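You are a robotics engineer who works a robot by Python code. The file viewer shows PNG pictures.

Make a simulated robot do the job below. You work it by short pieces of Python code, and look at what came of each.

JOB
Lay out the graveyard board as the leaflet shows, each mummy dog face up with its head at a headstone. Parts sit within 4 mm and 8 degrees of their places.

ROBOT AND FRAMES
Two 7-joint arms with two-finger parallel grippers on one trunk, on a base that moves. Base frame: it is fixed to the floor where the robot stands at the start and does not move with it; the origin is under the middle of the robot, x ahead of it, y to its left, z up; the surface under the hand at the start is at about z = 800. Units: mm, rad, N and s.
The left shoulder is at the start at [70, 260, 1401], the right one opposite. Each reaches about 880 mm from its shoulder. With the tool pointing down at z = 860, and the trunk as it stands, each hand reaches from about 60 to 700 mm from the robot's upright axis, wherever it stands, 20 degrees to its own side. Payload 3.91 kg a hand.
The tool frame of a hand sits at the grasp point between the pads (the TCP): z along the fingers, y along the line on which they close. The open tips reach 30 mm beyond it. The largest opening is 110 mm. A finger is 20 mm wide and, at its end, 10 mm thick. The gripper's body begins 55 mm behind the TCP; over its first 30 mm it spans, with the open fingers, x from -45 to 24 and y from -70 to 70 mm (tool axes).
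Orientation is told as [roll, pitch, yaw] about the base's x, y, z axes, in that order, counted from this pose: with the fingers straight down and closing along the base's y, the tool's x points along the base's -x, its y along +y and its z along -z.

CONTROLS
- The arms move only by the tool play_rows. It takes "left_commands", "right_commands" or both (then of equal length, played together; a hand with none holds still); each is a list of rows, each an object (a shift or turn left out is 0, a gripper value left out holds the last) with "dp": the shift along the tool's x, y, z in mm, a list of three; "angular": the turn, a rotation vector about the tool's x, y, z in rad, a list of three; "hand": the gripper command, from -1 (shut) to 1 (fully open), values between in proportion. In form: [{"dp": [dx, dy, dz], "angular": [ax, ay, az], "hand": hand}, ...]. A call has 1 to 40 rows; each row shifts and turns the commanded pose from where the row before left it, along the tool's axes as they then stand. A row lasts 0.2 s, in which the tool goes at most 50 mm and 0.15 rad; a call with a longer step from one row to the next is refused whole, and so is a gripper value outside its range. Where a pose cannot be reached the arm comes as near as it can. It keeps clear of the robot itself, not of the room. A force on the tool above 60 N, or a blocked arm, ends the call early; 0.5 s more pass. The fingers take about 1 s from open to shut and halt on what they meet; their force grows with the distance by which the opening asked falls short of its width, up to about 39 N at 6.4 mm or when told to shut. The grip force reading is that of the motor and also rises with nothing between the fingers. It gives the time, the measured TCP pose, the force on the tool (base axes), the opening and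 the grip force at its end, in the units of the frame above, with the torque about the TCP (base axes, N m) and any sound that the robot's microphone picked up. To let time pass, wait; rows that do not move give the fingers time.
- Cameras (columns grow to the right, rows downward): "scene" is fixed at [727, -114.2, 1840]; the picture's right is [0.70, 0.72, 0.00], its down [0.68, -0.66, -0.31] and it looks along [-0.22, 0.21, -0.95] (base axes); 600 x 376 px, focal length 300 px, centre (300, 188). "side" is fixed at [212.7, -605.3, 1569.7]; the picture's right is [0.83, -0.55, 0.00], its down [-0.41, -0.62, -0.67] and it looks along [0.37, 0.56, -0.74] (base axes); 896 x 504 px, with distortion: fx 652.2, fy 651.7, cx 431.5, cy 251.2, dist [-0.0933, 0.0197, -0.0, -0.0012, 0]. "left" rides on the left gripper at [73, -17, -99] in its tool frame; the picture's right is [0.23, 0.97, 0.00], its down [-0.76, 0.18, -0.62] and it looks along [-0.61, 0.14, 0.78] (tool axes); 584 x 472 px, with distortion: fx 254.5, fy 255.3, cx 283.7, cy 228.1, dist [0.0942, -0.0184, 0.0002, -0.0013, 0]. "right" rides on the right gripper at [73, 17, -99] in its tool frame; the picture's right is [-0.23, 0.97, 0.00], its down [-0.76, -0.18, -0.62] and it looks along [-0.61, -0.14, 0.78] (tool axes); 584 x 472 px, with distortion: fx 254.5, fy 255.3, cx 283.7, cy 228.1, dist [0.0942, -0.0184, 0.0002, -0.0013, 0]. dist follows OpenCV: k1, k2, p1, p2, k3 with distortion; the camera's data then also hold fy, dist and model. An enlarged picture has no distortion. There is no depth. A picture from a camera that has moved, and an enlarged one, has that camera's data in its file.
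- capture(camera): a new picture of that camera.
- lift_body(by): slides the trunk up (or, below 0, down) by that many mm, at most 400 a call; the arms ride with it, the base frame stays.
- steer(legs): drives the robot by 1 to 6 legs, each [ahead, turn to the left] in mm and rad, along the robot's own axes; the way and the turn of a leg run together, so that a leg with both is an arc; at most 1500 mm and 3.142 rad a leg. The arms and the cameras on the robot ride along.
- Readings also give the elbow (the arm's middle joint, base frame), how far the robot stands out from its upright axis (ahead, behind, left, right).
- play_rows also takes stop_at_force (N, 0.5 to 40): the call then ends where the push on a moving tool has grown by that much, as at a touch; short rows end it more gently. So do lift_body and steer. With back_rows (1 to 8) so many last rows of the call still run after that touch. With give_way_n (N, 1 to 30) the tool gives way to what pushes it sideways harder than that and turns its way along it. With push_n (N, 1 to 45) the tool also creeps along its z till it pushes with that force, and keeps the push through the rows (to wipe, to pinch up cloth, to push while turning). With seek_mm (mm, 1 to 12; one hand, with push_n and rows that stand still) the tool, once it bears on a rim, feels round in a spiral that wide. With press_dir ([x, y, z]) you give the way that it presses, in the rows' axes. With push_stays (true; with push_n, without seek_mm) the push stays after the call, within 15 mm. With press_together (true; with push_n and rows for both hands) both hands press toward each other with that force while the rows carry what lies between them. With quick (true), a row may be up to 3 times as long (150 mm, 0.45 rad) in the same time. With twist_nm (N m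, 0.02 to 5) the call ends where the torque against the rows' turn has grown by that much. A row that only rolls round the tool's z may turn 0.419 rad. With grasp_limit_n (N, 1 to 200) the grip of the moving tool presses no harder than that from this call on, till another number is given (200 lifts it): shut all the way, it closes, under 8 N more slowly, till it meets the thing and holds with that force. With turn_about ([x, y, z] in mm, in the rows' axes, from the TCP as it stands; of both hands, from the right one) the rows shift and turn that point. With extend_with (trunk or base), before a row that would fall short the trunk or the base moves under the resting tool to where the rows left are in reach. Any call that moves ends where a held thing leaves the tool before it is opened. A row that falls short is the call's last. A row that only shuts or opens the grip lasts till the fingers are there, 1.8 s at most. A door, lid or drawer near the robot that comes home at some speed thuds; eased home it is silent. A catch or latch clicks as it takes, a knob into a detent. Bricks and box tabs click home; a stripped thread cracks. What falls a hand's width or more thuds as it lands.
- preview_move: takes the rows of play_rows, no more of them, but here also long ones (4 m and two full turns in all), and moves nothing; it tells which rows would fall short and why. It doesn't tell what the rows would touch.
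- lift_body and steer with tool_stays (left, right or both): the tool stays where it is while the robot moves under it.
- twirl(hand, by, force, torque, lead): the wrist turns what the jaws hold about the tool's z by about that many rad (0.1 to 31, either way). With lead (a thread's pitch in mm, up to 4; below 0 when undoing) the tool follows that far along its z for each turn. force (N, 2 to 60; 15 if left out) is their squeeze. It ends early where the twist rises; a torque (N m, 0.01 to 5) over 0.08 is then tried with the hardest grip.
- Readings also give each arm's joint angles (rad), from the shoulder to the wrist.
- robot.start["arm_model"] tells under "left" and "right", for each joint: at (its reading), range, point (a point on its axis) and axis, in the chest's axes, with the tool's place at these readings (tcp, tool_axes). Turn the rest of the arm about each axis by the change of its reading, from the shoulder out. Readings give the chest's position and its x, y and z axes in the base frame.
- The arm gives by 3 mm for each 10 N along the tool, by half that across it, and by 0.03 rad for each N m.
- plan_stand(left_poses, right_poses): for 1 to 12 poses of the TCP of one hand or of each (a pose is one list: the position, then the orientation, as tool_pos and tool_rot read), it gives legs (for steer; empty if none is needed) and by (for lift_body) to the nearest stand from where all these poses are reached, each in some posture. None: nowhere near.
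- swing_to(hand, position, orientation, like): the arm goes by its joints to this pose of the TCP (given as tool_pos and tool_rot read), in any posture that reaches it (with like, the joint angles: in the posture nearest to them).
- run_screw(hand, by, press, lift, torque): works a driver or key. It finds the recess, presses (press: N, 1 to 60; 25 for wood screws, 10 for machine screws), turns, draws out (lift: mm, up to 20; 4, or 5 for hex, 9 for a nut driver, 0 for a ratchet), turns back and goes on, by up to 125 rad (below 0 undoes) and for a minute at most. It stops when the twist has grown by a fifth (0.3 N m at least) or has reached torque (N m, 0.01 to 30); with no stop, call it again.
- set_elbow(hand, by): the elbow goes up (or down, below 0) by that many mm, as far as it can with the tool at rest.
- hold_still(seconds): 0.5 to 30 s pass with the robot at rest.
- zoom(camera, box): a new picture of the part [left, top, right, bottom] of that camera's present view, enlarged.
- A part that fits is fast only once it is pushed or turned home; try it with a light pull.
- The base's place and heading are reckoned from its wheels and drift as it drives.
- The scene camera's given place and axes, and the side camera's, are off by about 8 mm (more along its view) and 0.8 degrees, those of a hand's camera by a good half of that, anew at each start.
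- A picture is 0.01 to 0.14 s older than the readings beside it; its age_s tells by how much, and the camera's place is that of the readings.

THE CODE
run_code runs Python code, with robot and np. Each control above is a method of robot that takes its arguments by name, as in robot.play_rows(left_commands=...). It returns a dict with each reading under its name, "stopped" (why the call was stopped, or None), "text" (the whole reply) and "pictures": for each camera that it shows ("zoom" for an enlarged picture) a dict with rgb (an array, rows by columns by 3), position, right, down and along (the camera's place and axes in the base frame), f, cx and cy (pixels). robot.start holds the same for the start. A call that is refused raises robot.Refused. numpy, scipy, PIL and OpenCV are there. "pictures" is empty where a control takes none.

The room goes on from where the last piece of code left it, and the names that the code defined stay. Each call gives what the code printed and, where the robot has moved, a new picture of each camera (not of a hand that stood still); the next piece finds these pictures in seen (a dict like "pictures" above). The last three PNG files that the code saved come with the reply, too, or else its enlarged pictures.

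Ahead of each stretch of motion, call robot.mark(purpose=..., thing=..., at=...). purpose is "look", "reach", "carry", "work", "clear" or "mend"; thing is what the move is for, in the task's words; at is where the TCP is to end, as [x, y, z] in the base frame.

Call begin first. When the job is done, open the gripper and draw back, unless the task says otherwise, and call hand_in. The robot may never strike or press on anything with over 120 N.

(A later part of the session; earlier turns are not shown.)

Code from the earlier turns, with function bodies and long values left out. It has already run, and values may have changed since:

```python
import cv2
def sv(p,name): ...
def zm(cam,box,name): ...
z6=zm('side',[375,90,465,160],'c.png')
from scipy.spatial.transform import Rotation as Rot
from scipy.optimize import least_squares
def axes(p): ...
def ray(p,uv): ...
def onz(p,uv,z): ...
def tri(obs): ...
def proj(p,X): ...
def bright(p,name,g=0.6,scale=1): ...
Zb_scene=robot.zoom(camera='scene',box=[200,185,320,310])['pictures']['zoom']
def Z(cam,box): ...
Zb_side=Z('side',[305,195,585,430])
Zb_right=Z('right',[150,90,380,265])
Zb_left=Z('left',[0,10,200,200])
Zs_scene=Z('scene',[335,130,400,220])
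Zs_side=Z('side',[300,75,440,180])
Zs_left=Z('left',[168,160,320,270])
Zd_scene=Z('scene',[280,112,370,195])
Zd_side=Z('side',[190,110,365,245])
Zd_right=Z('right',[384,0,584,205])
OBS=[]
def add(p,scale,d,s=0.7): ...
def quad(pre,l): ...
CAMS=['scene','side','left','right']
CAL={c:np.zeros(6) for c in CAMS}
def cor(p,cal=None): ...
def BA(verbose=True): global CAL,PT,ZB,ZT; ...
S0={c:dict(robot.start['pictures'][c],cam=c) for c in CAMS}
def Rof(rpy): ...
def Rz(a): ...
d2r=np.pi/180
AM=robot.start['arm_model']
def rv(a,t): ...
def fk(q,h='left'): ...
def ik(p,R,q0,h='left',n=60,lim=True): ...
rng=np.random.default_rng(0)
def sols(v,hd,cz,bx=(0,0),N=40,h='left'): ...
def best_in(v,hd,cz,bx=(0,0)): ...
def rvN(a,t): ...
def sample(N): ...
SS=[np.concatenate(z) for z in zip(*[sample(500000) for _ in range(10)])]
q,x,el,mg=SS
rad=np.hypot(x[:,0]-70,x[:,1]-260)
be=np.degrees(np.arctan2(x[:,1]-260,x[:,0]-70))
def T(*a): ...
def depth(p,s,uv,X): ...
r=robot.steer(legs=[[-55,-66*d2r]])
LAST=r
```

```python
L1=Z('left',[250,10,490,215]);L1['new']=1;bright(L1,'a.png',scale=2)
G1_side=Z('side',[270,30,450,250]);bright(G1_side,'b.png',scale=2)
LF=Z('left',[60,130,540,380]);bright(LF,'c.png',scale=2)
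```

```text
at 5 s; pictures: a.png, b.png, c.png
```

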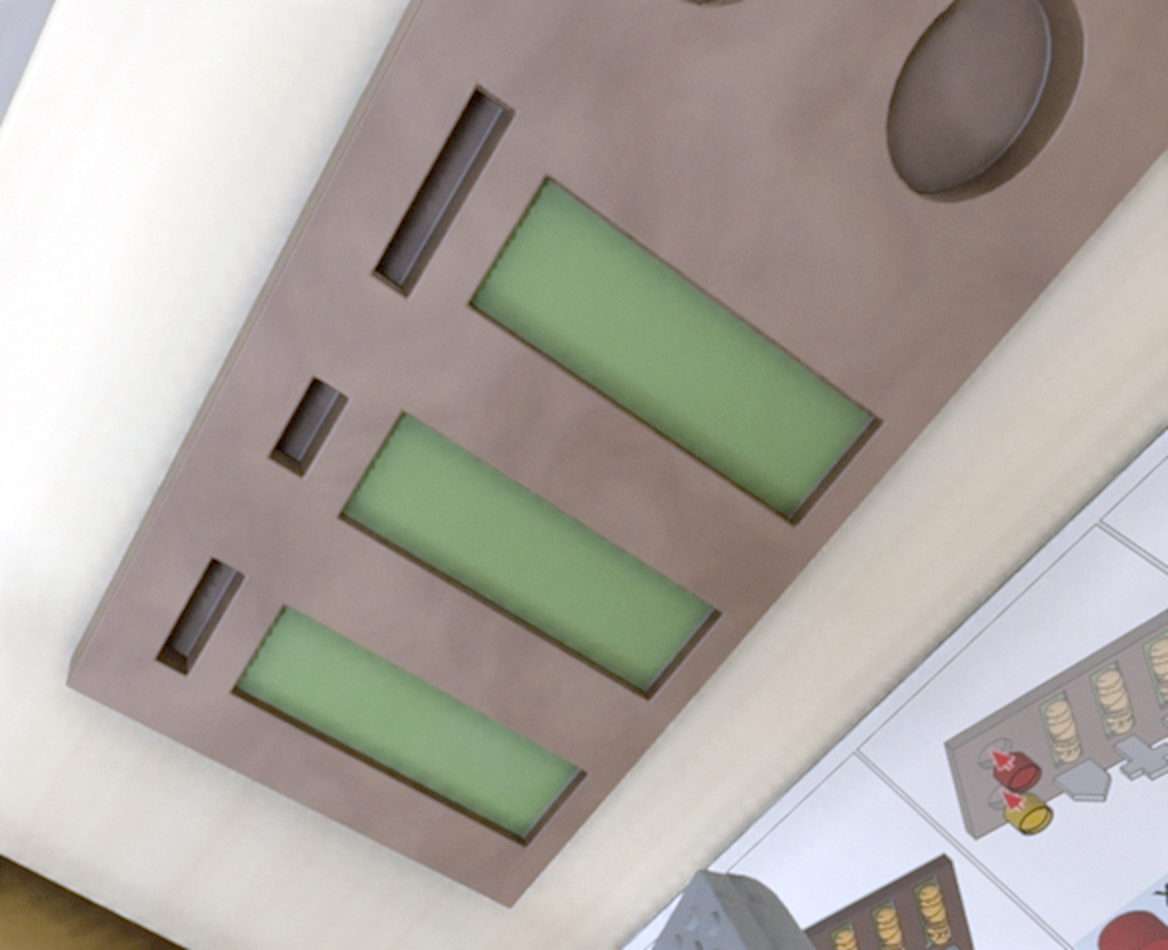

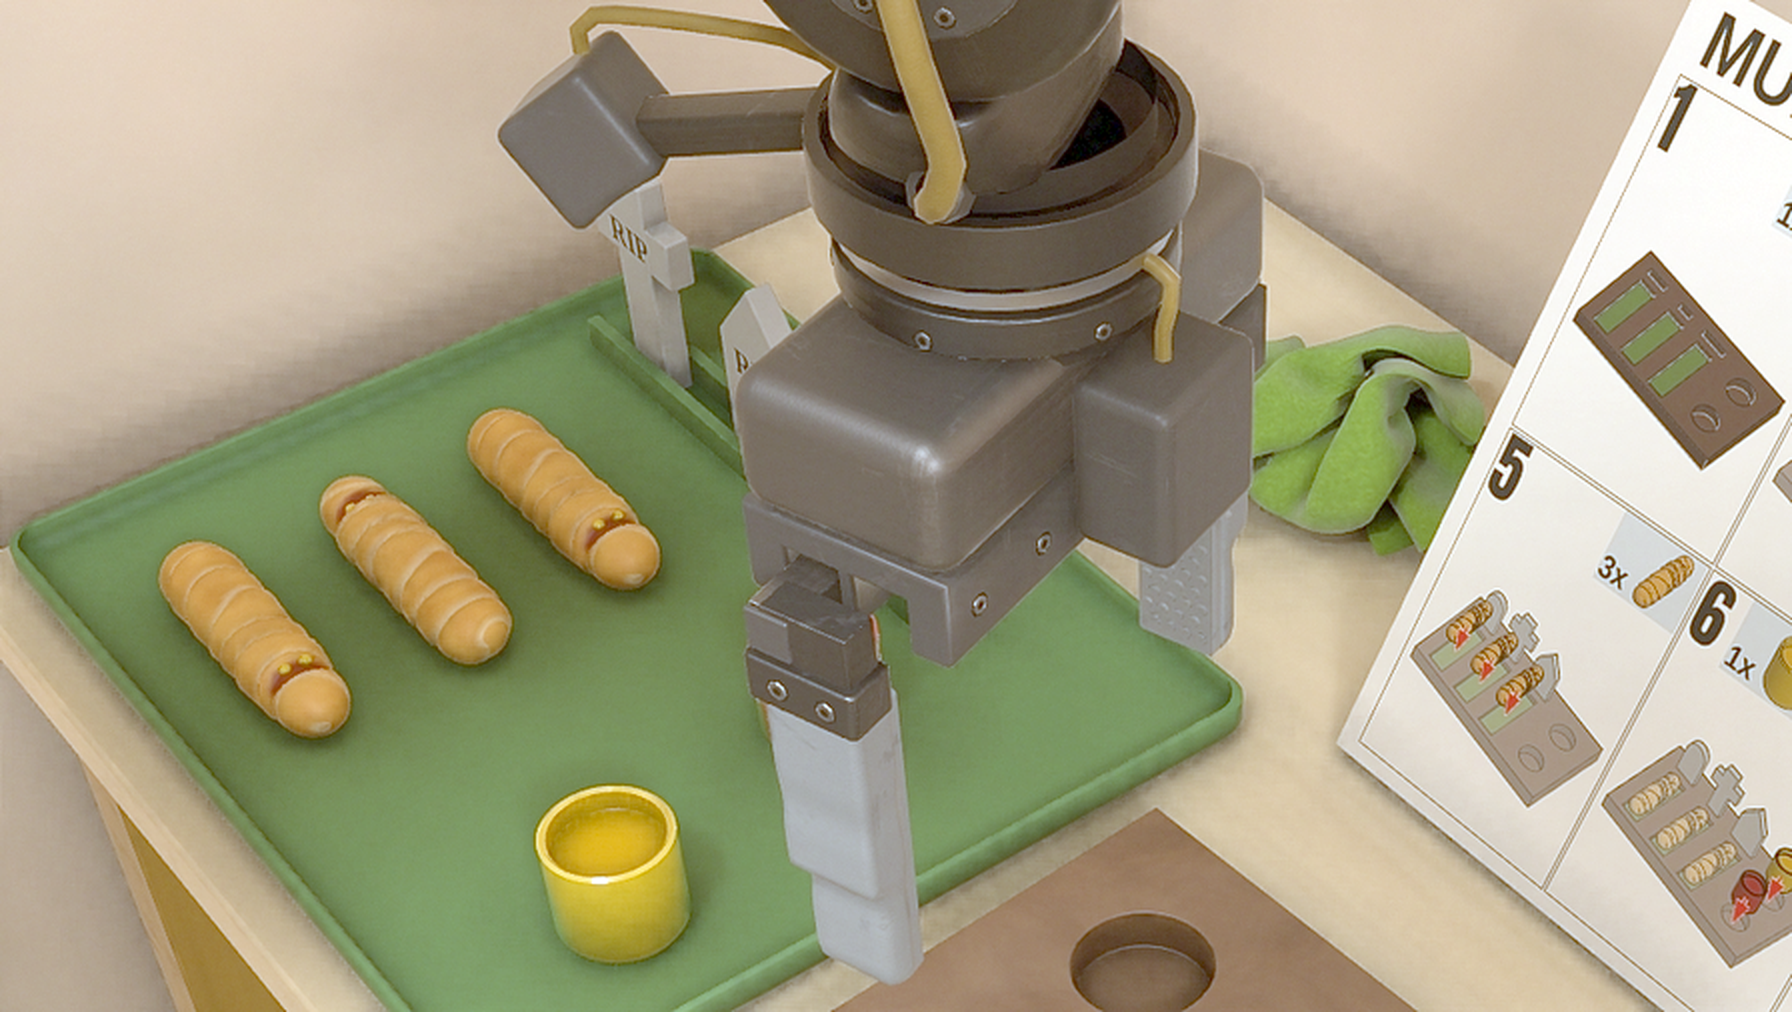

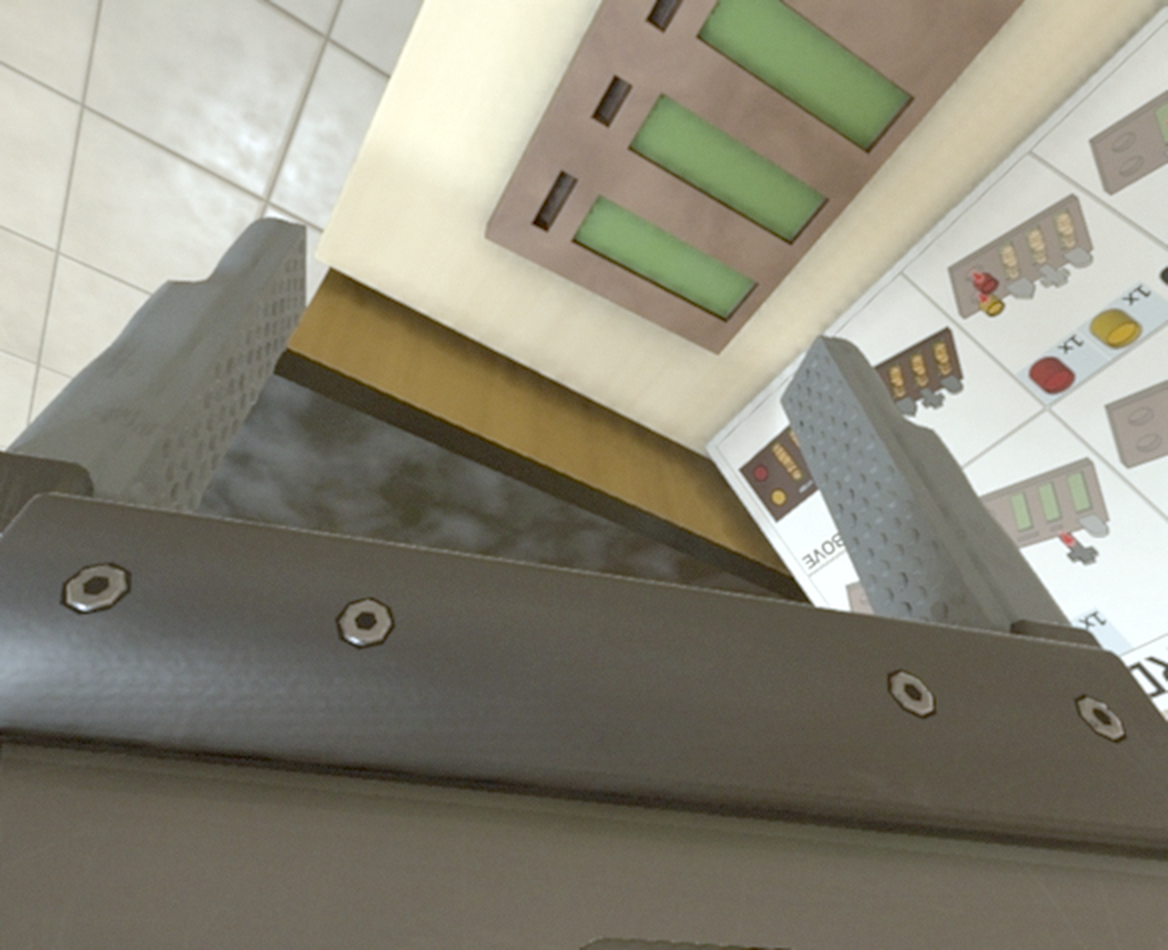

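```python
def tool(r=None):
    r=r or LAST; return np.array(r['left_tool_pos'],float),Rof(r['left_tool_rot'])
def tag(p): p['new']=1;p['tool']=tool();p['w']=LAST['left_grip_width'];return p
def Z(cam,box): 
    p=robot.zoom(camera=cam,box=[int(v) for v in box])['pictures']['zoom']; p['cam']=cam; return tag(p)
for p in (L1,G1_side,LF): tag(p)
add(L1,2,{'B_NR':(67,684),'B_FR':(510,908),
 **quad('B_s1',[(212,557),(245,575),(187,675),(155,659)]),**quad('B_s2',[(314,376),(349,398),(302,477),(268,457)]),**quad('B_s3',[(477,83),(516,111),(407,297),(371,272)]),
 **quad('B_g1',[(284,603),(588,772),(525,846),(231,691)]),**quad('B_g2',[(402,409),(721,613),(649,700),(338,516)]),**quad('B_g3',[(546,175),(883,420),(794,526),(467,304)])})
add(G1_side,2,{'e3a':(599,525),'e3b':(618,516),'e1a':(285,669),'e1b':(305,660)},0.6)
TOBS=[] # (pic, uv, fn(tp,w)->xyz, sigma)
def scr(sx,sy,k): return lambda t,w:[sx*t[0],sy*t[1+k],t[3]]
def fscr(sx,sy): return lambda t,w:[sx*t[4],sy*(w/2+t[5]),t[6]]
def tip(sx,sy): return lambda t,w:[sx*t[7],sy*(w/2+t[9]),t[8]]
def addT(p,s,l,sg=.6):
    for uv,fn in l: TOBS.append((p,np.array(uv)/s,fn,sg))
addT(LF,2,[((96,587),scr(1,-1,1)),((365,622),scr(1,-1,0)),((912,693),scr(1,1,0)),((1101,718),scr(1,1,1))],.6)
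addT(LF,2,[((304,226),tip(1,-1)),((821,336),tip(1,1)),((305,307),tip(-1,-1)),((781,398),tip(-1,1))],1.)
addT(G1_side,2,[((980,604),scr(-1,-1,1)),((1043,543),scr(-1,-1,0)),((777,690),fscr(1,-1)),((825,712),fscr(-1,-1))],1.5)
TP0=np.array([23,24,42,-62,6,20,-42,10,30,0.]);TPS=np.array([2,10,10,10,5,10,10,1,1,.5]);TP=TP0.copy();BO=np.zeros(3)
def cor(p,cal=None,bo=None):
    cal=(cal or CAL)[p['cam']]; bo=BO if bo is None else bo; q=dict(p)
    if '_A' not in p:
        U,_,Vt=np.linalg.svd(axes(p));p['_A']=U@Vt
    A=p['_A'];A2=Rot.from_rotvec(cal[3:]).as_matrix()@A;pos=np.array(p['position'],float)+A.T@cal[:3]
    if p['cam'] in('scene','side') or not p.get('new'):
        Rb=rv([0,0,1],bo[2]*1e-3);pos=Rb@pos+[bo[0],bo[1],0];A2=A2@Rb.T
    q['position']=pos;q['right'],q['down'],q['along']=A2;q.pop('_A',None);return q
def jit(q,j):
    q=dict(q);R=Rot.from_rotvec(j[3:]*1e-3).as_matrix();q['position']=q['position']+j[:3];q['right'],q['down'],q['along']=axes(q)@R.T;return q
from scipy.sparse import lil_matrix
ZK=[]
def BA(verbose=False):
    global CAL,PT,ZB,ZT,TP,BO,JIT
    names=sorted({o[0] for o in OBS}); names=[n for n in names if sum(o[0]==n for o in OBS)>=2]
    X0=np.array([PT[n] if n in PT else tri([(cor(o[1]),o[2]) for o in OBS if o[0]==n])[0] for n in names]); ix={n:i for i,n in enumerate(names)}
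    groups={}
    for o in OBS:
        if o[0] in ix: groups.setdefault(id(o[1]),[]).append(o)
    G=[(g[0][1],np.array([ix[o[0]] for o in g]),np.array([o[2] for o in g]),np.array([o[3] for o in g])) for g in groups.values()]
    key=lambda p:tuple(p['position']) if p['cam']=='left' else None
    ks=sorted({key(g[0]) for g in G}-{None});nk=len(ks);o0=39+6*nk
    iB=[ix[n] for n in names if n.startswith('B_')];iT=[ix[n] for n in names if n.startswith('T_')]
    def f(x):
        cal={c:x[6*i:6*i+6]*[1,1,1,.001,.001,.001] for i,c in enumerate(CAMS)};bo=x[26:29];tp=x[29:39];J=x[39:o0].reshape(-1,6);X=x[o0:].reshape(-1,3);r=[];cache={}
        for p,ii,uv,s in G:
            q=cor(p,cal,bo)
            if key(p): q=jit(q,J[ks.index(key(p))])
            r.append(((proj(q,X[ii])-uv)/s[:,None]).ravel())
        for p,uv,fn,s in TOBS:
            if id(p) not in cache: cache[id(p)]=cor(p,cal,bo)
            r.append((proj(cache[id(p)],p['tool'][0]+p['tool'][1]@np.array(fn(tp,p['w'])))[0]-uv)/s)
        for c in CAMS:
            k=1 if c in('scene','side') else .55
            r.append(cal[c]/(k*np.array([4.6,4.6,8,.008,.008,.008])))
        r+=[(X[iB,2]-x[24])/.15,(X[iT,2]-x[25])/.4,bo/[4,4,15],(tp-TP0)/TPS,(J/[.4,.4,.4,1.2,1.2,1.2]).ravel()]
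        for z,s in ZK: r.append([(x[24]-z)/s])
        return np.concatenate(r)
    x0=np.concatenate([np.concatenate([CAL[c]*[1,1,1,1e3,1e3,1e3] for c in CAMS]),[ZB,ZT],BO,TP,np.zeros(6*nk),X0.ravel()])
    s=least_squares(f,x0,loss='soft_l1',f_scale=2,max_nfev=25,x_scale='jac')
    x=s.x;CAL={c:x[6*i:6*i+6]*[1,1,1,.001,.001,.001] for i,c in enumerate(CAMS)};PT=dict(zip(names,x[o0:].reshape(-1,3)));ZB,ZT=x[24:26];BO=x[26:29];TP=x[29:39]
    JIT=dict(zip(ks,x[39:o0].reshape(-1,6)))
    sd=np.sqrt(np.diag(np.linalg.inv(s.jac.T@s.jac)))
    print('rms',np.sqrt(np.mean(s.fun**2)).round(2),'ZB,ZT',x[24:26],'sd pt',sd[o0:o0+3],'BO',BO,'TP',TP)
    print('left',x[12:18],'+-',sd[12:18])
    for k in ks: print('jit',np.array(k),JIT[k])
    for o in OBS:
        if o[0] in PT:
            q=cor(o[1]);q=jit(q,JIT[key(o[1])]) if key(o[1]) else q
            e=proj(q,PT[o[0]])[0]-o[2]
            if np.linalg.norm(e)>3*o[3]: print('outl',o[0],o[1]['cam'],e)
    for p,uv,fn,sg in TOBS:
        e=proj(cor(p),p['tool'][0]+p['tool'][1]@np.array(fn(TP,p['w'])))[0]-uv
        if np.linalg.norm(e)>2*sg: print('toutl',p['cam'],uv,e)
    for n in ['s1','s2','s3','g1','g2','g3']: print(n,ctr('B_'+n),end=' ')
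    v=PT['B_NL']+PT['B_FL']-PT['B_NR']-PT['B_FR'];print('board yaw',np.degrees(np.arctan2(v[1],v[0])))
def ctr(n): return np.mean([PT[n+k] for k in ['NL','FL','FR','NR']],0)
BA()
for n in ['T_rLN','T_rRN','T_rRF']: print(n,PT[n])
```

```text
rms 1.1 ZB,ZT [822.77 799.12] sd pt [1.95 2.43 2.92] BO [0.18 0.96 1.34] TP [ 23.96  23.91  43.53 -68.     5.67  15.23 -43.08   9.14  24.08  -0.44]
left [-3.85 -0.43  0.93  9.35 -1.81  0.57] +- [0.38 1.39 1.78 2.24 2.05 1.32]
jit [ 319.4  334.1 1247.8] [-0.04  0.74  0.27  3.72 -0.56  1.22]
jit [ 395.9 -118.7 1249.3] [-0.42 -1.19 -0.43 -2.75  5.64 -8.62]
toutl left [410.5 168. ] [-2.18 -0.81]
toutl side [490. 302.] [ -0.6  -20.31]
toutl side [521.5 271.5] [ -2.5  -18.18]
s1 [ 498.83 -252.39  822.77] s2 [ 487.34 -182.53  822.77] s3 [ 475.86 -112.63  822.78] g1 [ 588.32 -237.49  822.77] g2 [ 576.84 -167.68  822.77] g3 [565.36 -97.84 822.78] board yaw 99.29948290341926
T_rLN [718.26 244.92 799.22]
T_rRN [712.73 206.37 798.81]
T_rRF [723.55 204.75 798.92]
at 5 s; pictures: none, as the robot has not moved
```

```python
TOBS=[o for o in TOBS if not (o[0] is G1_side and o[1][0]>480)]
addT(G1_side,2,[((1139,628),tip(1,1)),((1211,657),tip(-1,1))],2)
TPS=np.array([2,10,10,10,5,10,10,2,8,.7])
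BA()
```

```text
rms 0.51 ZB,ZT [827.71 803.54] sd pt [1.17 1.33 2.95] BO [ 1.84  1.62 11.08] TP [ 23.19  25.21  45.9  -66.75   5.56  16.08 -51.11   9.42  26.97   0.95]
left [-4.5  -1.75 -0.64  8.36 -1.64  0.86] +- [0.36 1.51 1.89 2.24 1.83 1.3 ]
jit [ 319.4  334.1 1247.8] [ 0.07 -0.03  0.45  0.75 -1.48  0.2 ]
jit [ 395.9 -118.7 1249.3] [ 0.08  0.13 -0.2   0.58  0.47  0.17]
s1 [ 499.58 -246.08  827.71] s2 [ 487.53 -176.93  827.72] s3 [ 475.52 -107.76  827.72] g1 [ 588.24 -230.53  827.72] g2 [ 576.22 -161.42  827.71] g3 [564.21 -92.29 827.72] board yaw 99.84290833585654
at 5 s; pictures: none, as the robot has not moved
```

```python
from scipy.ndimage import gaussian_filter1d
def hcmd(w): return float(np.clip(w/55-1,-1,1))
YAW=np.degrees(LAST['left_tool_rot'][2])+360   # unwrapped yaw, deg
def cur():
    y=np.degrees(LAST['left_tool_rot'][2]);y+=360*round((YAW-y)/360);return np.r_[LAST['left_tool_pos'],y]
def mkrows(wps,v=42,w=.135,grip=None,gspan=(0,1),rnd=25,ramp=3,level=True):
    W=np.array([cur()]+[list(a) for a in wps],float)
    seg=np.maximum(np.linalg.norm(np.diff(W[:,:3],axis=0),axis=1),np.abs(np.diff(W[:,3]))*d2r*v/w)+1e-6;S=np.r_[0,np.cumsum(seg)]
    s=np.linspace(0,S[-1],1000);D=np.stack([np.interp(s,S,W[:,i]) for i in range(4)],1)
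    if len(W)>2:
        sg=rnd/2/(s[1]);E=np.r_[2*D[0]-D[:0:-1],D,2*D[-1]-D[-2::-1]];D=gaussian_filter1d(E,sg,axis=0)[999:1999]
    n=1
    while True:
        k=np.arange(n);pr=np.minimum(1,np.minimum(k+1,n-k)/(ramp+0.))
        if pr.sum()*v>=S[-1]:break
        n+=1
    ss=np.cumsum(pr)/pr.sum()*S[-1];P=np.stack([np.interp(ss,s,D[:,i]) for i in range(4)],1)
    p,R=tool();rows=[];rp=np.array(LAST['left_tool_rot'][:2]);w0=LAST['left_grip_width']
    for i,a in enumerate(P):
        fr=ss[i]/S[-1];R2=Rof([*(rp*(1-fr if level else 1)),a[3]*d2r])
        row={'dp':(R.T@(a[:3]-p)).tolist(),'angular':Rot.from_matrix(R.T@R2).as_rotvec().tolist()}
        if grip is not None and fr>=gspan[0]: row['hand']=hcmd(grip)
        rows.append(row);p,R=a[:3],R2
    return rows,P
def show(r):
    print('t',r['time_s'],'stop',r['stopped'],'pos',r['left_tool_pos'],'rot',np.degrees(r['left_tool_rot']),'F',r['left_force'],'M',r['left_ft_torque'],'w',r['left_grip_width'],'gf',r['left_grasp_force'])
    print('   q',r['left_joint angles'],'elbow',r['left_elbow'],'chest',r['chest position'],'out',r['stands out'])
    known=set(robot.start.keys())
    for k in r:
        if k not in known: print('   ',k,r[k])
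def play(rows,**kw):
    global LAST
    LAST=robot.play_rows(left_commands=rows,**kw);show(LAST);return LAST
def go(wps,kw={},check=True,**a):
    global YAW
    rows,P=mkrows(wps,**a)
    if check:
        t=robot.preview_move(left_commands=rows)['text']
        if 'would fall short' in t and 'no row' not in t and 'none' not in t: print('NOT RUN',t);return None
    r=play(rows,**kw);YAW=wps[-1][3];return r
rows,P=mkrows([[700,200,1030,90],[716,230,985,82.3]],grip=44);print(len(rows));print(robot.preview_move(left_commands=rows)['text'])
```

```text
30
every row is in reach
at 5 s; pictures: scene, side
```

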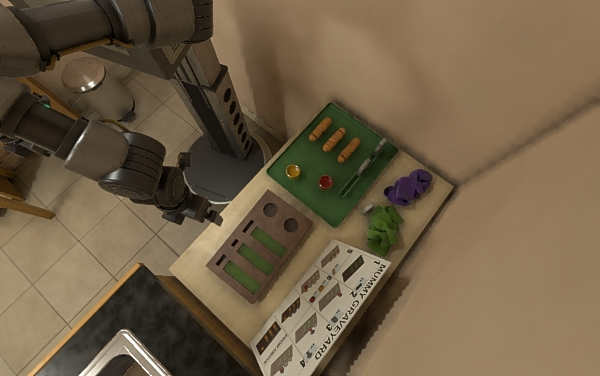

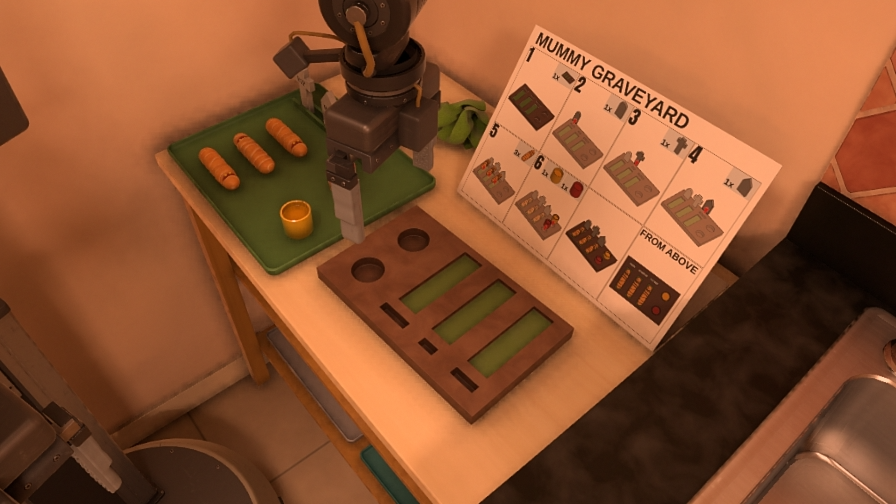

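```python
robot.mark(purpose='reach',thing='round headstone',at=[716,230,885])
go([[700,200,1030,90],[716,230,985,82.3]],grip=44,check=False)
L2=Z('left',[20,10,440,290]);bright(L2,'a.png',scale=3)
G2_side=Z('side',[360,0,470,160]);bright(G2_side,'b.png',scale=2)
```

```text
t 11.0 stop None pos [717.2, 228.8, 984.3] rot [-0.06  0.06 82.22] F [0.3, 0.0, 1.0] M [-0.01, -0.02, -0.02] w 43.8 gf 0.0
   q [1.449, 1.0, 2.178, 1.276, 1.068, 0.077, -1.325] elbow [597.8, 55.6, 1359.1] chest [-44.2, 27.3, 1401.7] out [517.0, 284.0, 833.0, 349.0]
    left joints allow a turn about the tool's z of [1.92, -5.061]
at 11 s; pictures: scene, left, side, a.png, b.png
```

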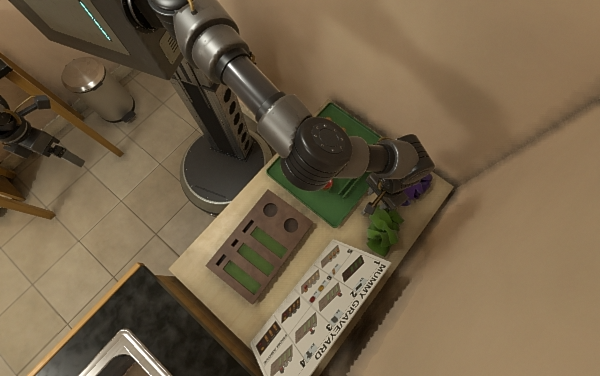

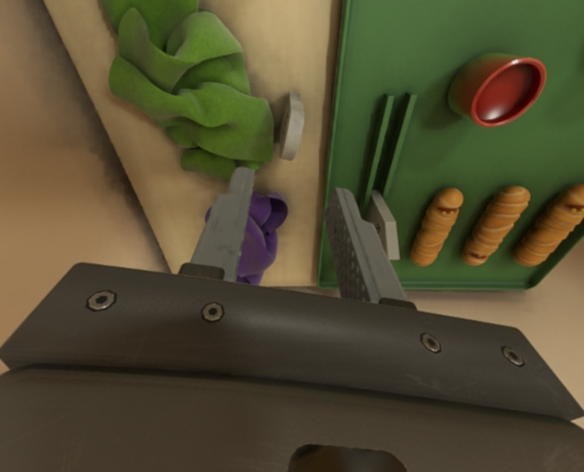

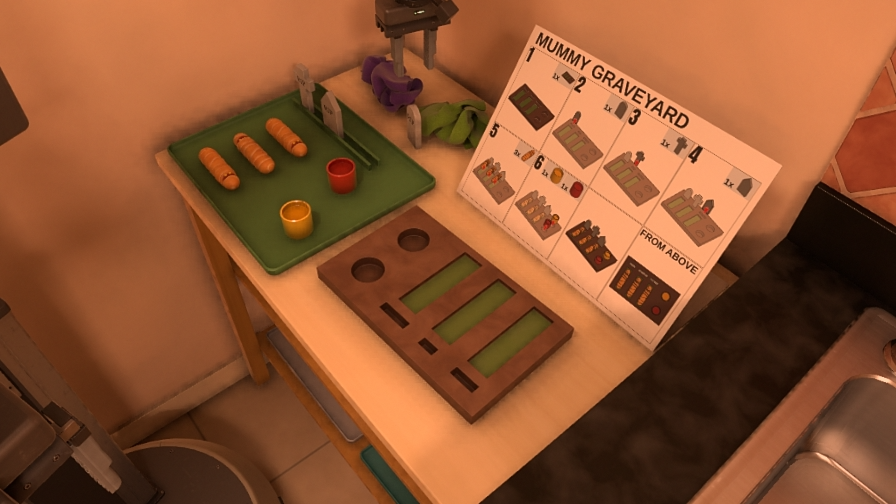

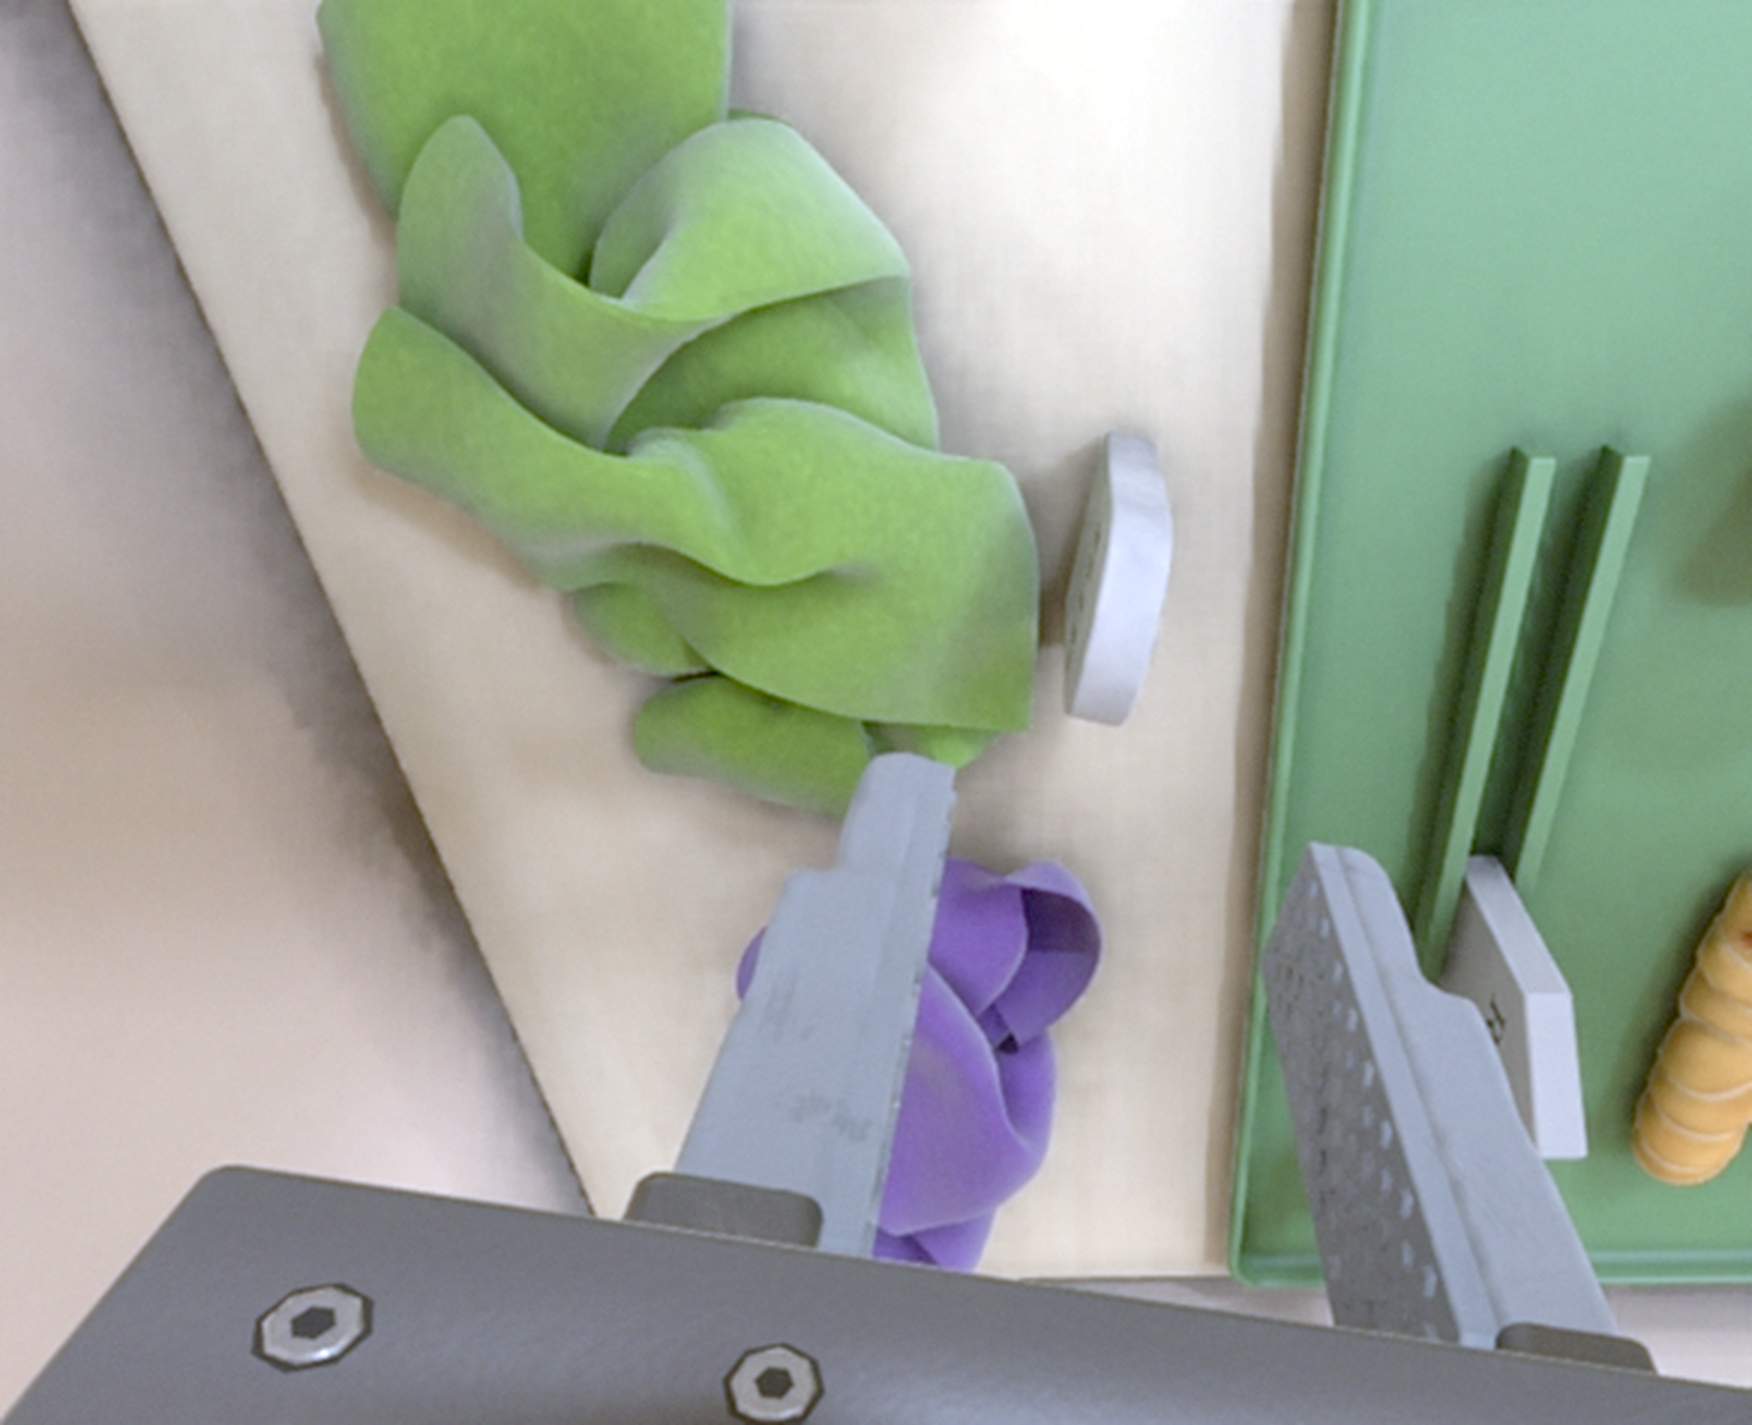

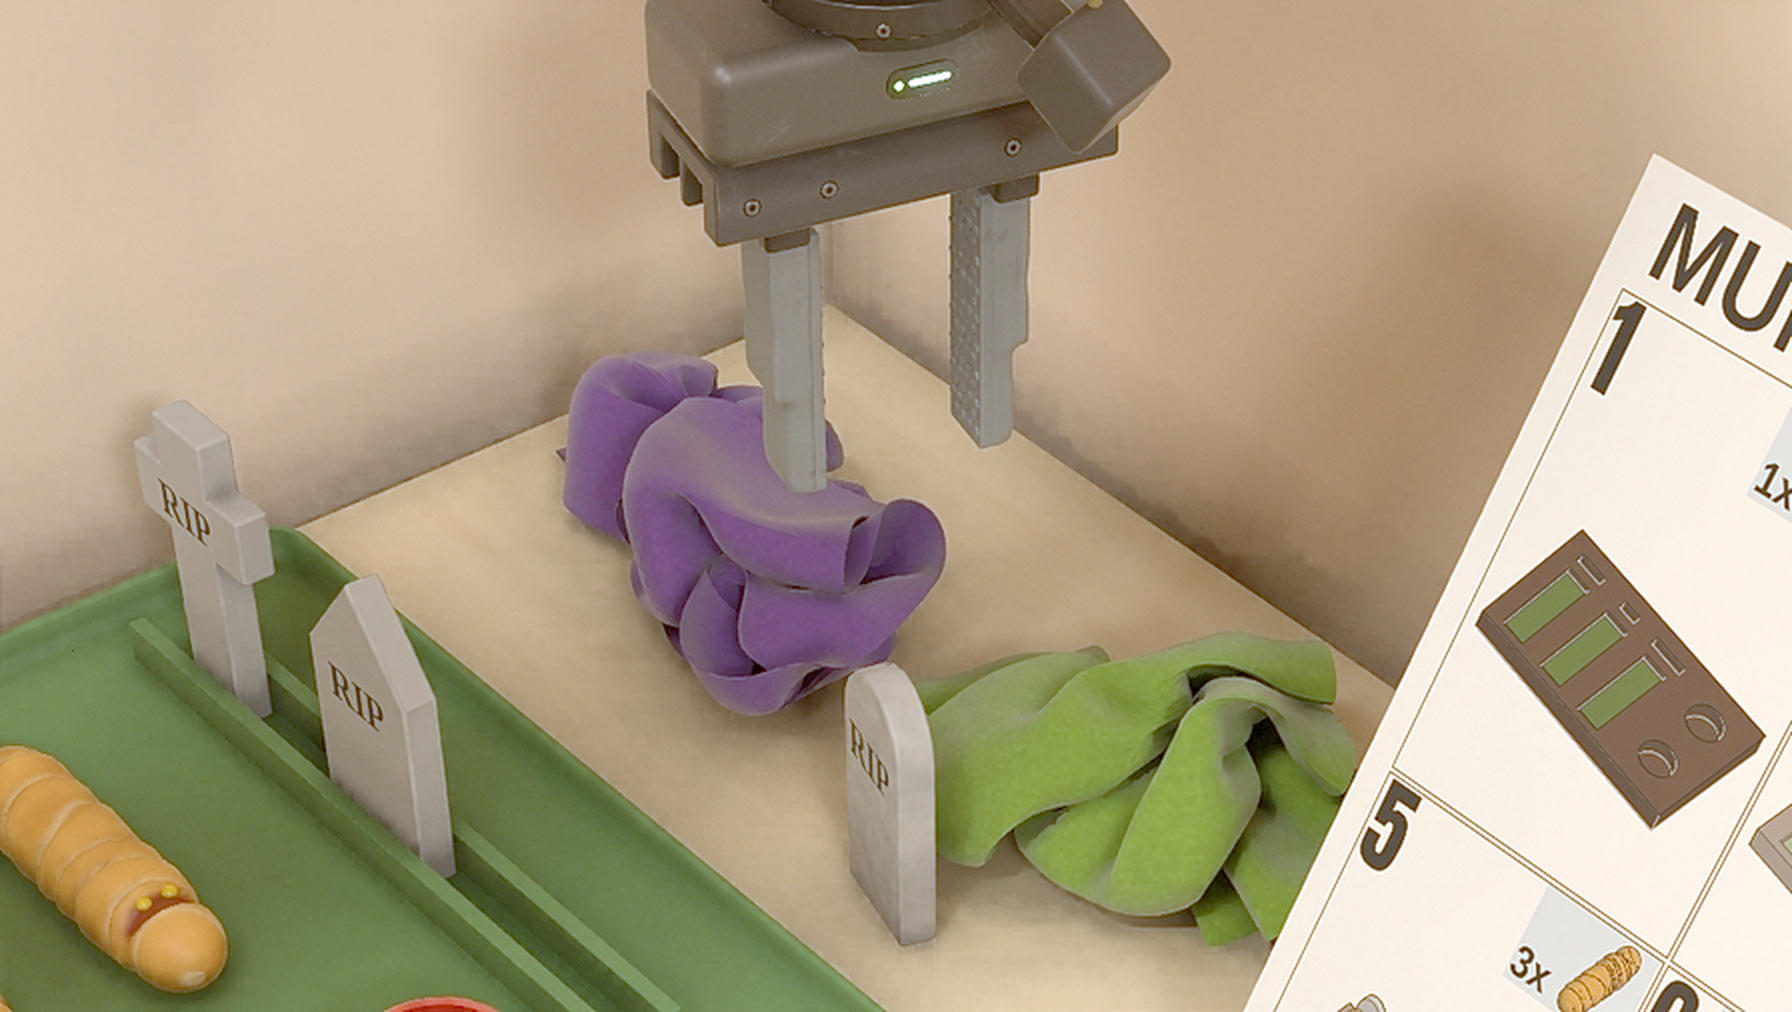

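```python
add(L2,3,{'T_rRF':(1107,432),'T_rRN':(1153,437),'railF_topN':(1556,459),'railN_topN':(1650,457),'P_shRN':(1572,994),'P_shRF':(1527,993),'P_tipN':(1587,1156),'P_tipF':(1538,1157),'P_botRF':(1467,856)},.7)
add(G2_side,2,{'C_topRN':(192,448),'C_topRF':(229,436),'C_topLN':(151,412),'C_topLF':(186,399),'C_armRN':(233,527),'C_armRF':(267,514),'C_armLN':(134,441),'e3a':(144,903),'e3b':(171,891),'P_tipN':(345,584),'P_tipF':(378,572)},1.)
addT(G2_side,2,[((752,207),scr(1,1,1)),((828,189),scr(1,1,0)),((1012,147),scr(1,-1,0))],1.2)
addT(G2_side,2,[((981,448),tip(1,-1)),((951,413),tip(-1,-1)),((826,488),tip(1,1))],2)
addT(L2,3,[((955,767),tip(1,-1)),((1311,842),tip(1,1)),((1262,960),tip(-1,1))],1.2)
addT(L2,3,[((313,1324),scr(1,-1,1)),((773,1383),scr(1,-1,0))],.6)
def eyes(p,names=('e1a','e1b','e2a','e2b','e3a','e3b'),maxd=9):
    from scipy import ndimage as ni
    a=np.asarray(p['rgb']).astype(float);hsv=cv2.cvtColor(p['rgb'].astype(np.uint8),cv2.COLOR_RGB2HSV_FULL).astype(float)
    m=(hsv[...,0]*360/256>38)&(hsv[...,0]*360/256<62)&(hsv[...,1]>190)
    l,n=ni.label(m);c=[(np.array(ni.center_of_mass(l==i))[::-1]+.5,(l==i).sum()) for i in range(1,n+1) if (l==i).sum()>25]
    return c
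L2b=Z('left',[400,160,584,290]);bright(L2b,'a.png',scale=2);print(eyes(L2b))
```

```text
[(array([450.12, 209.52]), np.int64(3019)), (array([341.77, 119.41]), np.int64(77)), (array([136.79, 125.34]), np.int64(31)), (array([263.62, 215.52]), np.int64(2198)), (array([ 80.83, 216.49]), np.int64(1705)), (array([552.46, 189.2 ]), np.int64(110)), (array([578.84, 189.51]), np.int64(77)), (array([467.59, 192.08]), np.int64(66)), (array([147.91, 195.57]), np.int64(107)), (array([173.95, 195.51]), np.int64(78))]
at 11 s; pictures: a.png
```

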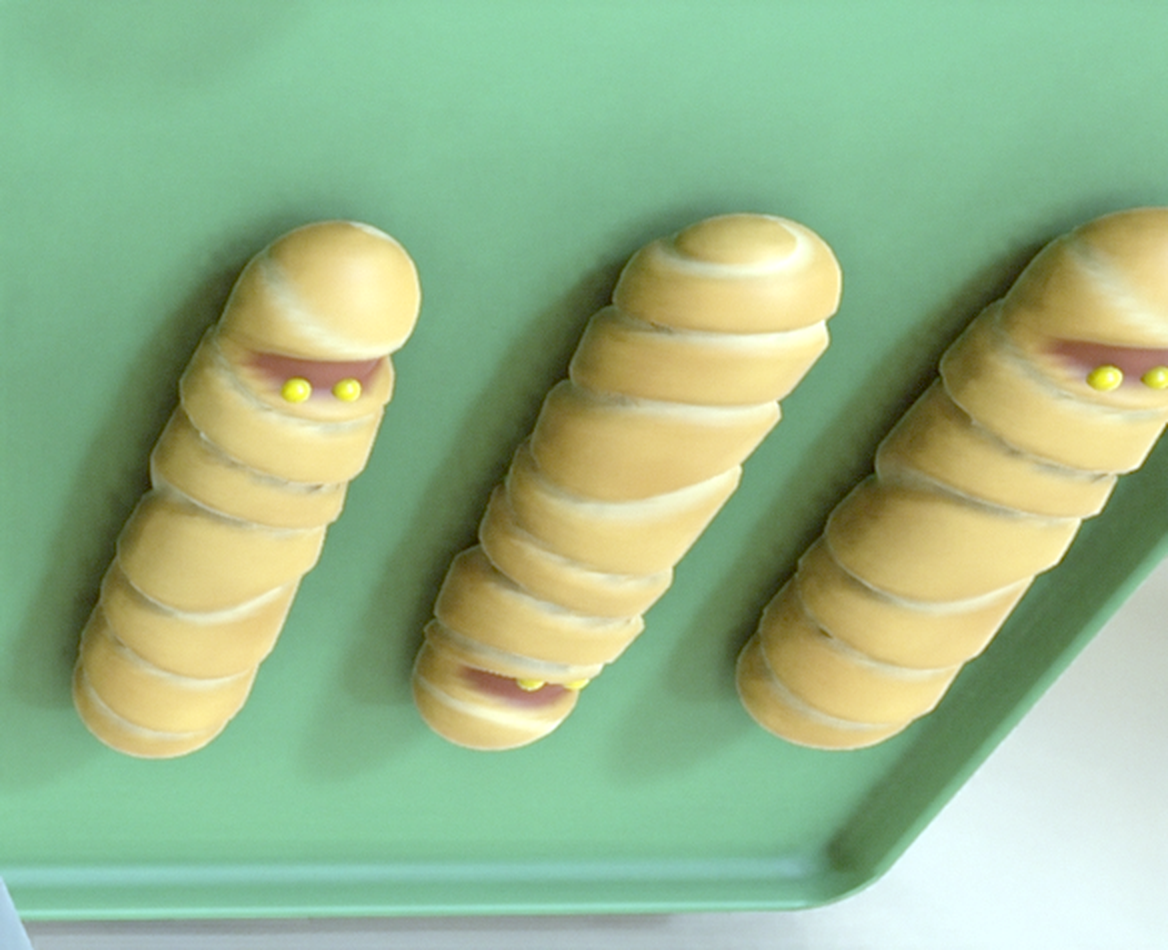

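```python
add(L2b,2,{'e3b':(296,391),'e3a':(348,391),'e1b':(1105,378),'e1a':(1159,378)},.6)
add(L2b,2,{'e2b':(530,681),'e2a':(575,680)},1)
BA()
for n in PT:
    if not n.startswith('B_'): print(n,PT[n])
def cj(p):
    q=cor(p);k=tuple(p['position']);return jit(q,JIT[k]) if k in JIT else q
def overlay(p,lines,name,scale=2,q=None):
    bright(p,name,scale=scale);im=cv2.imread(name);q=q or cj(p)
    for L in lines:
        uv=proj(q,L)*scale-.5;cv2.polylines(im,[(uv*16).round().astype(np.int32)],False,(0,0,255),1,cv2.LINE_AA,4)
    cv2.imwrite(name,im)
def outline(kind):
    if kind=='round':
        w,h=RW,RH;t=np.linspace(0,np.pi,13);return np.r_[[[-w/2,0],[w/2,0]],np.c_[w/2*np.cos(t),h-w/2+w/2*np.sin(t)],[[-w/2,0]]]
def stone_lines(o,c,R,th=10.7):
    # local x: width, y: thickness, z: up
    Ls=[np.c_[o[:,0],np.full(len(o),s*th/2),o[:,1]] for s in(-1,1)];Ls+=[np.array([Ls[0][i],Ls[1][i]]) for i in (0,1)]
    return [c+L@R.T for L in Ls]
v=PT['T_rLN']-PT['T_rRN'];RW=np.linalg.norm(v[:2]);ry=np.arctan2(v[1],v[0]);rc=(PT['T_rLN']+PT['T_rRF'])/2;RH=85
print(RW,ry/d2r,rc)
L2c=Z('left',[240,80,340,170]);overlay(L2c,stone_lines(outline('round'),rc,Rz(ry)),'a.png')
z6['cam']='side';overlay(z6,stone_lines(outline('round'),rc,Rz(ry)),'b.png',1)
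```

```text
rms 0.72 ZB,ZT [828.39 804.08] sd pt [0.5  0.55 2.38] BO [1.06 0.91 9.67] TP [ 22.41  25.27  46.23 -66.45   5.55  16.07 -50.56   9.56  27.09   0.92]
left [-4.77 -1.28 -0.25  8.03 -1.53  2.42] +- [0.23 1.42 1.79 1.56 1.38 1.14]
jit [ 319.4  334.1 1247.8] [ 0.05 -0.05  0.31  1.03 -1.11 -0.02]
jit [ 395.9 -118.7 1249.3] [ 0.12  0.04 -0.2   0.38  0.22 -0.64]
jit [ 723.7  153.4 1083. ] [0.02 0.   0.   0.03 0.33 0.3 ]
toutl left [ 48.  293.5] [-0.47 -1.48]
toutl left [182.5 311. ] [ 0.62 -1.06]
toutl left [152. 113.] [ 1.22 -2.16]
toutl left [104.33 441.33] [0.68 4.02]
toutl left [257.67 461.  ] [-0.92  3.97]
s1 [ 499.28 -246.78  828.39] s2 [ 487.25 -177.78  828.4 ] s3 [ 475.25 -108.74  828.39] g1 [ 587.77 -231.27  828.39] g2 [ 575.77 -162.3   828.38] g3 [563.77 -93.32 828.4 ] board yaw 99.83962931031986
C_armLF [592.4  447.03 888.21]
C_armLN [581.59 445.44 888.54]
C_armRF [599.03 389.74 888.57]
C_armRN [588.26 388.14 888.89]
C_botRF [596.81 405.36 808.41]
C_topLF [594.19 430.65 907.  ]
C_topLN [582.98 429.22 906.4 ]
C_topRF [597.19 405.73 907.05]
C_topRN [585.68 403.98 907.4 ]
P_botRF [607.86 302.55 810.3 ]
P_shLF [602.99 353.63 871.55]
P_shLN [592.46 352.59 870.47]
P_shRF [608.84 303.89 871.6 ]
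P_shRN [598.34 302.74 871.23]
P_tipF [605.87 329.25 900.54]
P_tipN [595.07 327.84 900.43]
T_bNL [421.78  28.78 804.56]
T_bNR [ 478.09 -295.65  804.4 ]
T_rLN [712.15 247.59 804.04]
T_rRF [717.82 207.82 803.81]
T_rRN [707.19 209.   803.6 ]
e1a [380.05 297.09 831.1 ]
e1b [388.54 298.17 830.78]
e2a [436.56 374.8  830.81]
e2b [445.22 376.02 830.77]
e3a [515.04 312.73 831.08]
e3b [523.66 313.78 830.97]
railF_topN [622.96 200.28 821.22]
railN_topN [603.17 197.95 821.22]
38.91437742094232 82.67159219275361 [714.98 227.71 803.92]
at 11 s; pictures: a.png, b.png
```

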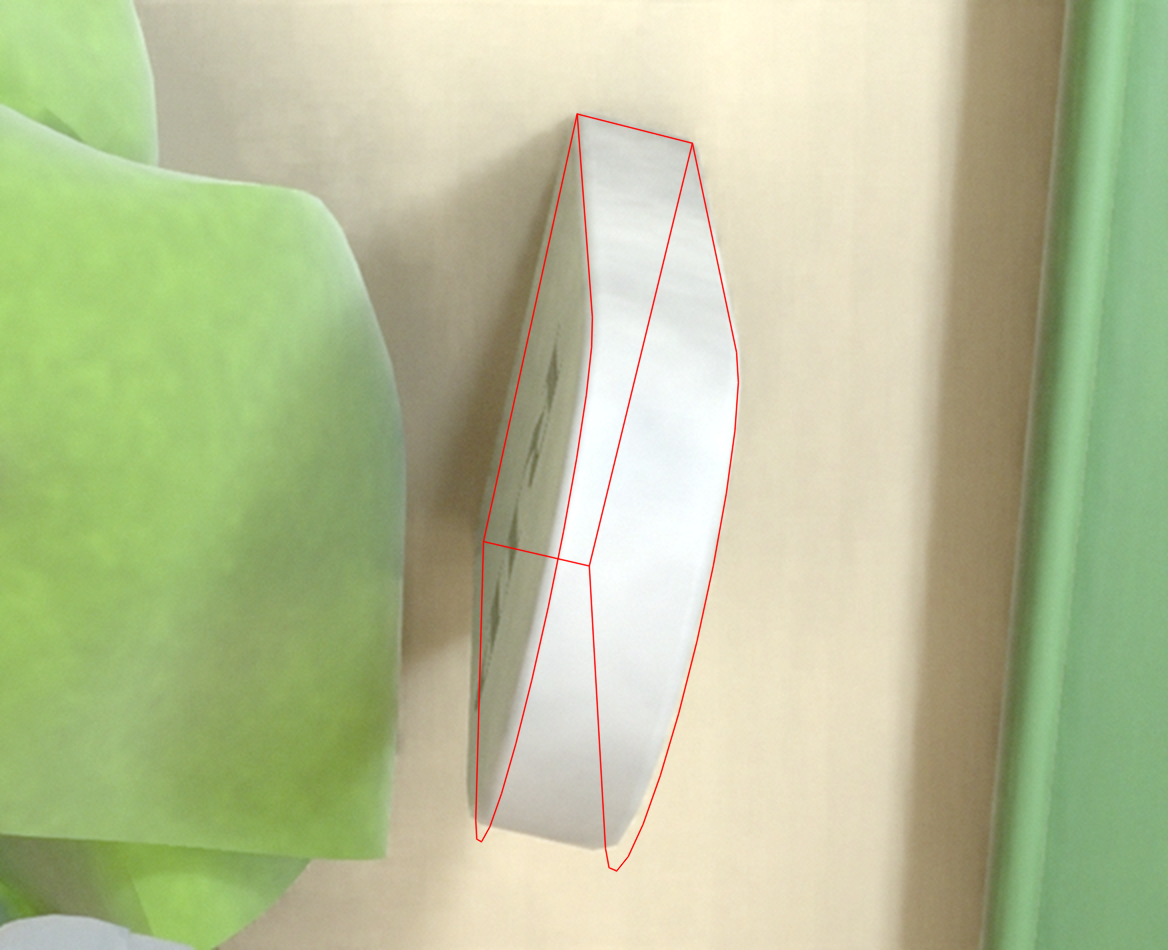

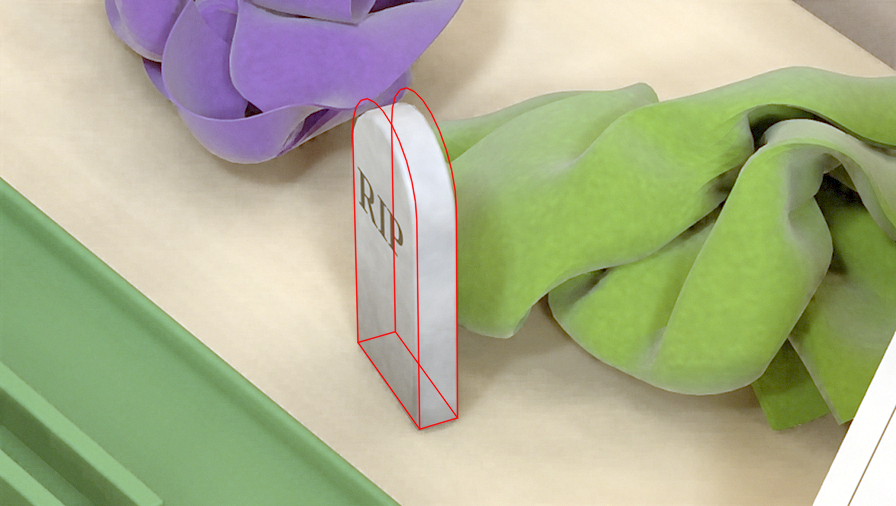

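```python
S0['left']['tool']=tool(robot.start)
for p in (S0['left'],L1,LF,L2,L2b,L2c,tag(dict(seen['left']))):
    t,R=p['tool'];print(R.T@(p['position']-t),(axes(p)@R*1000).ravel().round(1))
```

```text
[ 75.52 -17.73 -97.79] [ 226.   974.1    1.8 -762.8  178.3 -621.6 -605.9  139.1  783.3]
[ 72.39 -16.86 -98.42] [ 227.3  973.8    1.3 -761.3  178.5 -623.3 -607.3  140.7  781.8]
[ 72.39 -16.86 -98.42] [ 227.3  973.8    1.3 -761.3  178.5 -623.3 -607.3  140.7  781.8]
[ 73.92 -16.75 -98.61] [ 227.5  973.8   -0.  -761.2  177.9 -623.5 -607.2  142.   781.8]
[ 73.92 -16.75 -98.61] [ 227.5  973.8   -0.  -761.2  177.9 -623.5 -607.2  142.   781.8]
[ 73.92 -16.75 -98.61] [ 227.5  973.8   -0.  -761.2  177.9 -623.5 -607.2  142.   781.8]
[ 73.92 -16.75 -98.61] [ 227.5  973.8   -0.  -761.2  177.9 -623.5 -607.2  142.   781.8]
at 11 s; pictures: none, as the robot has not moved
```

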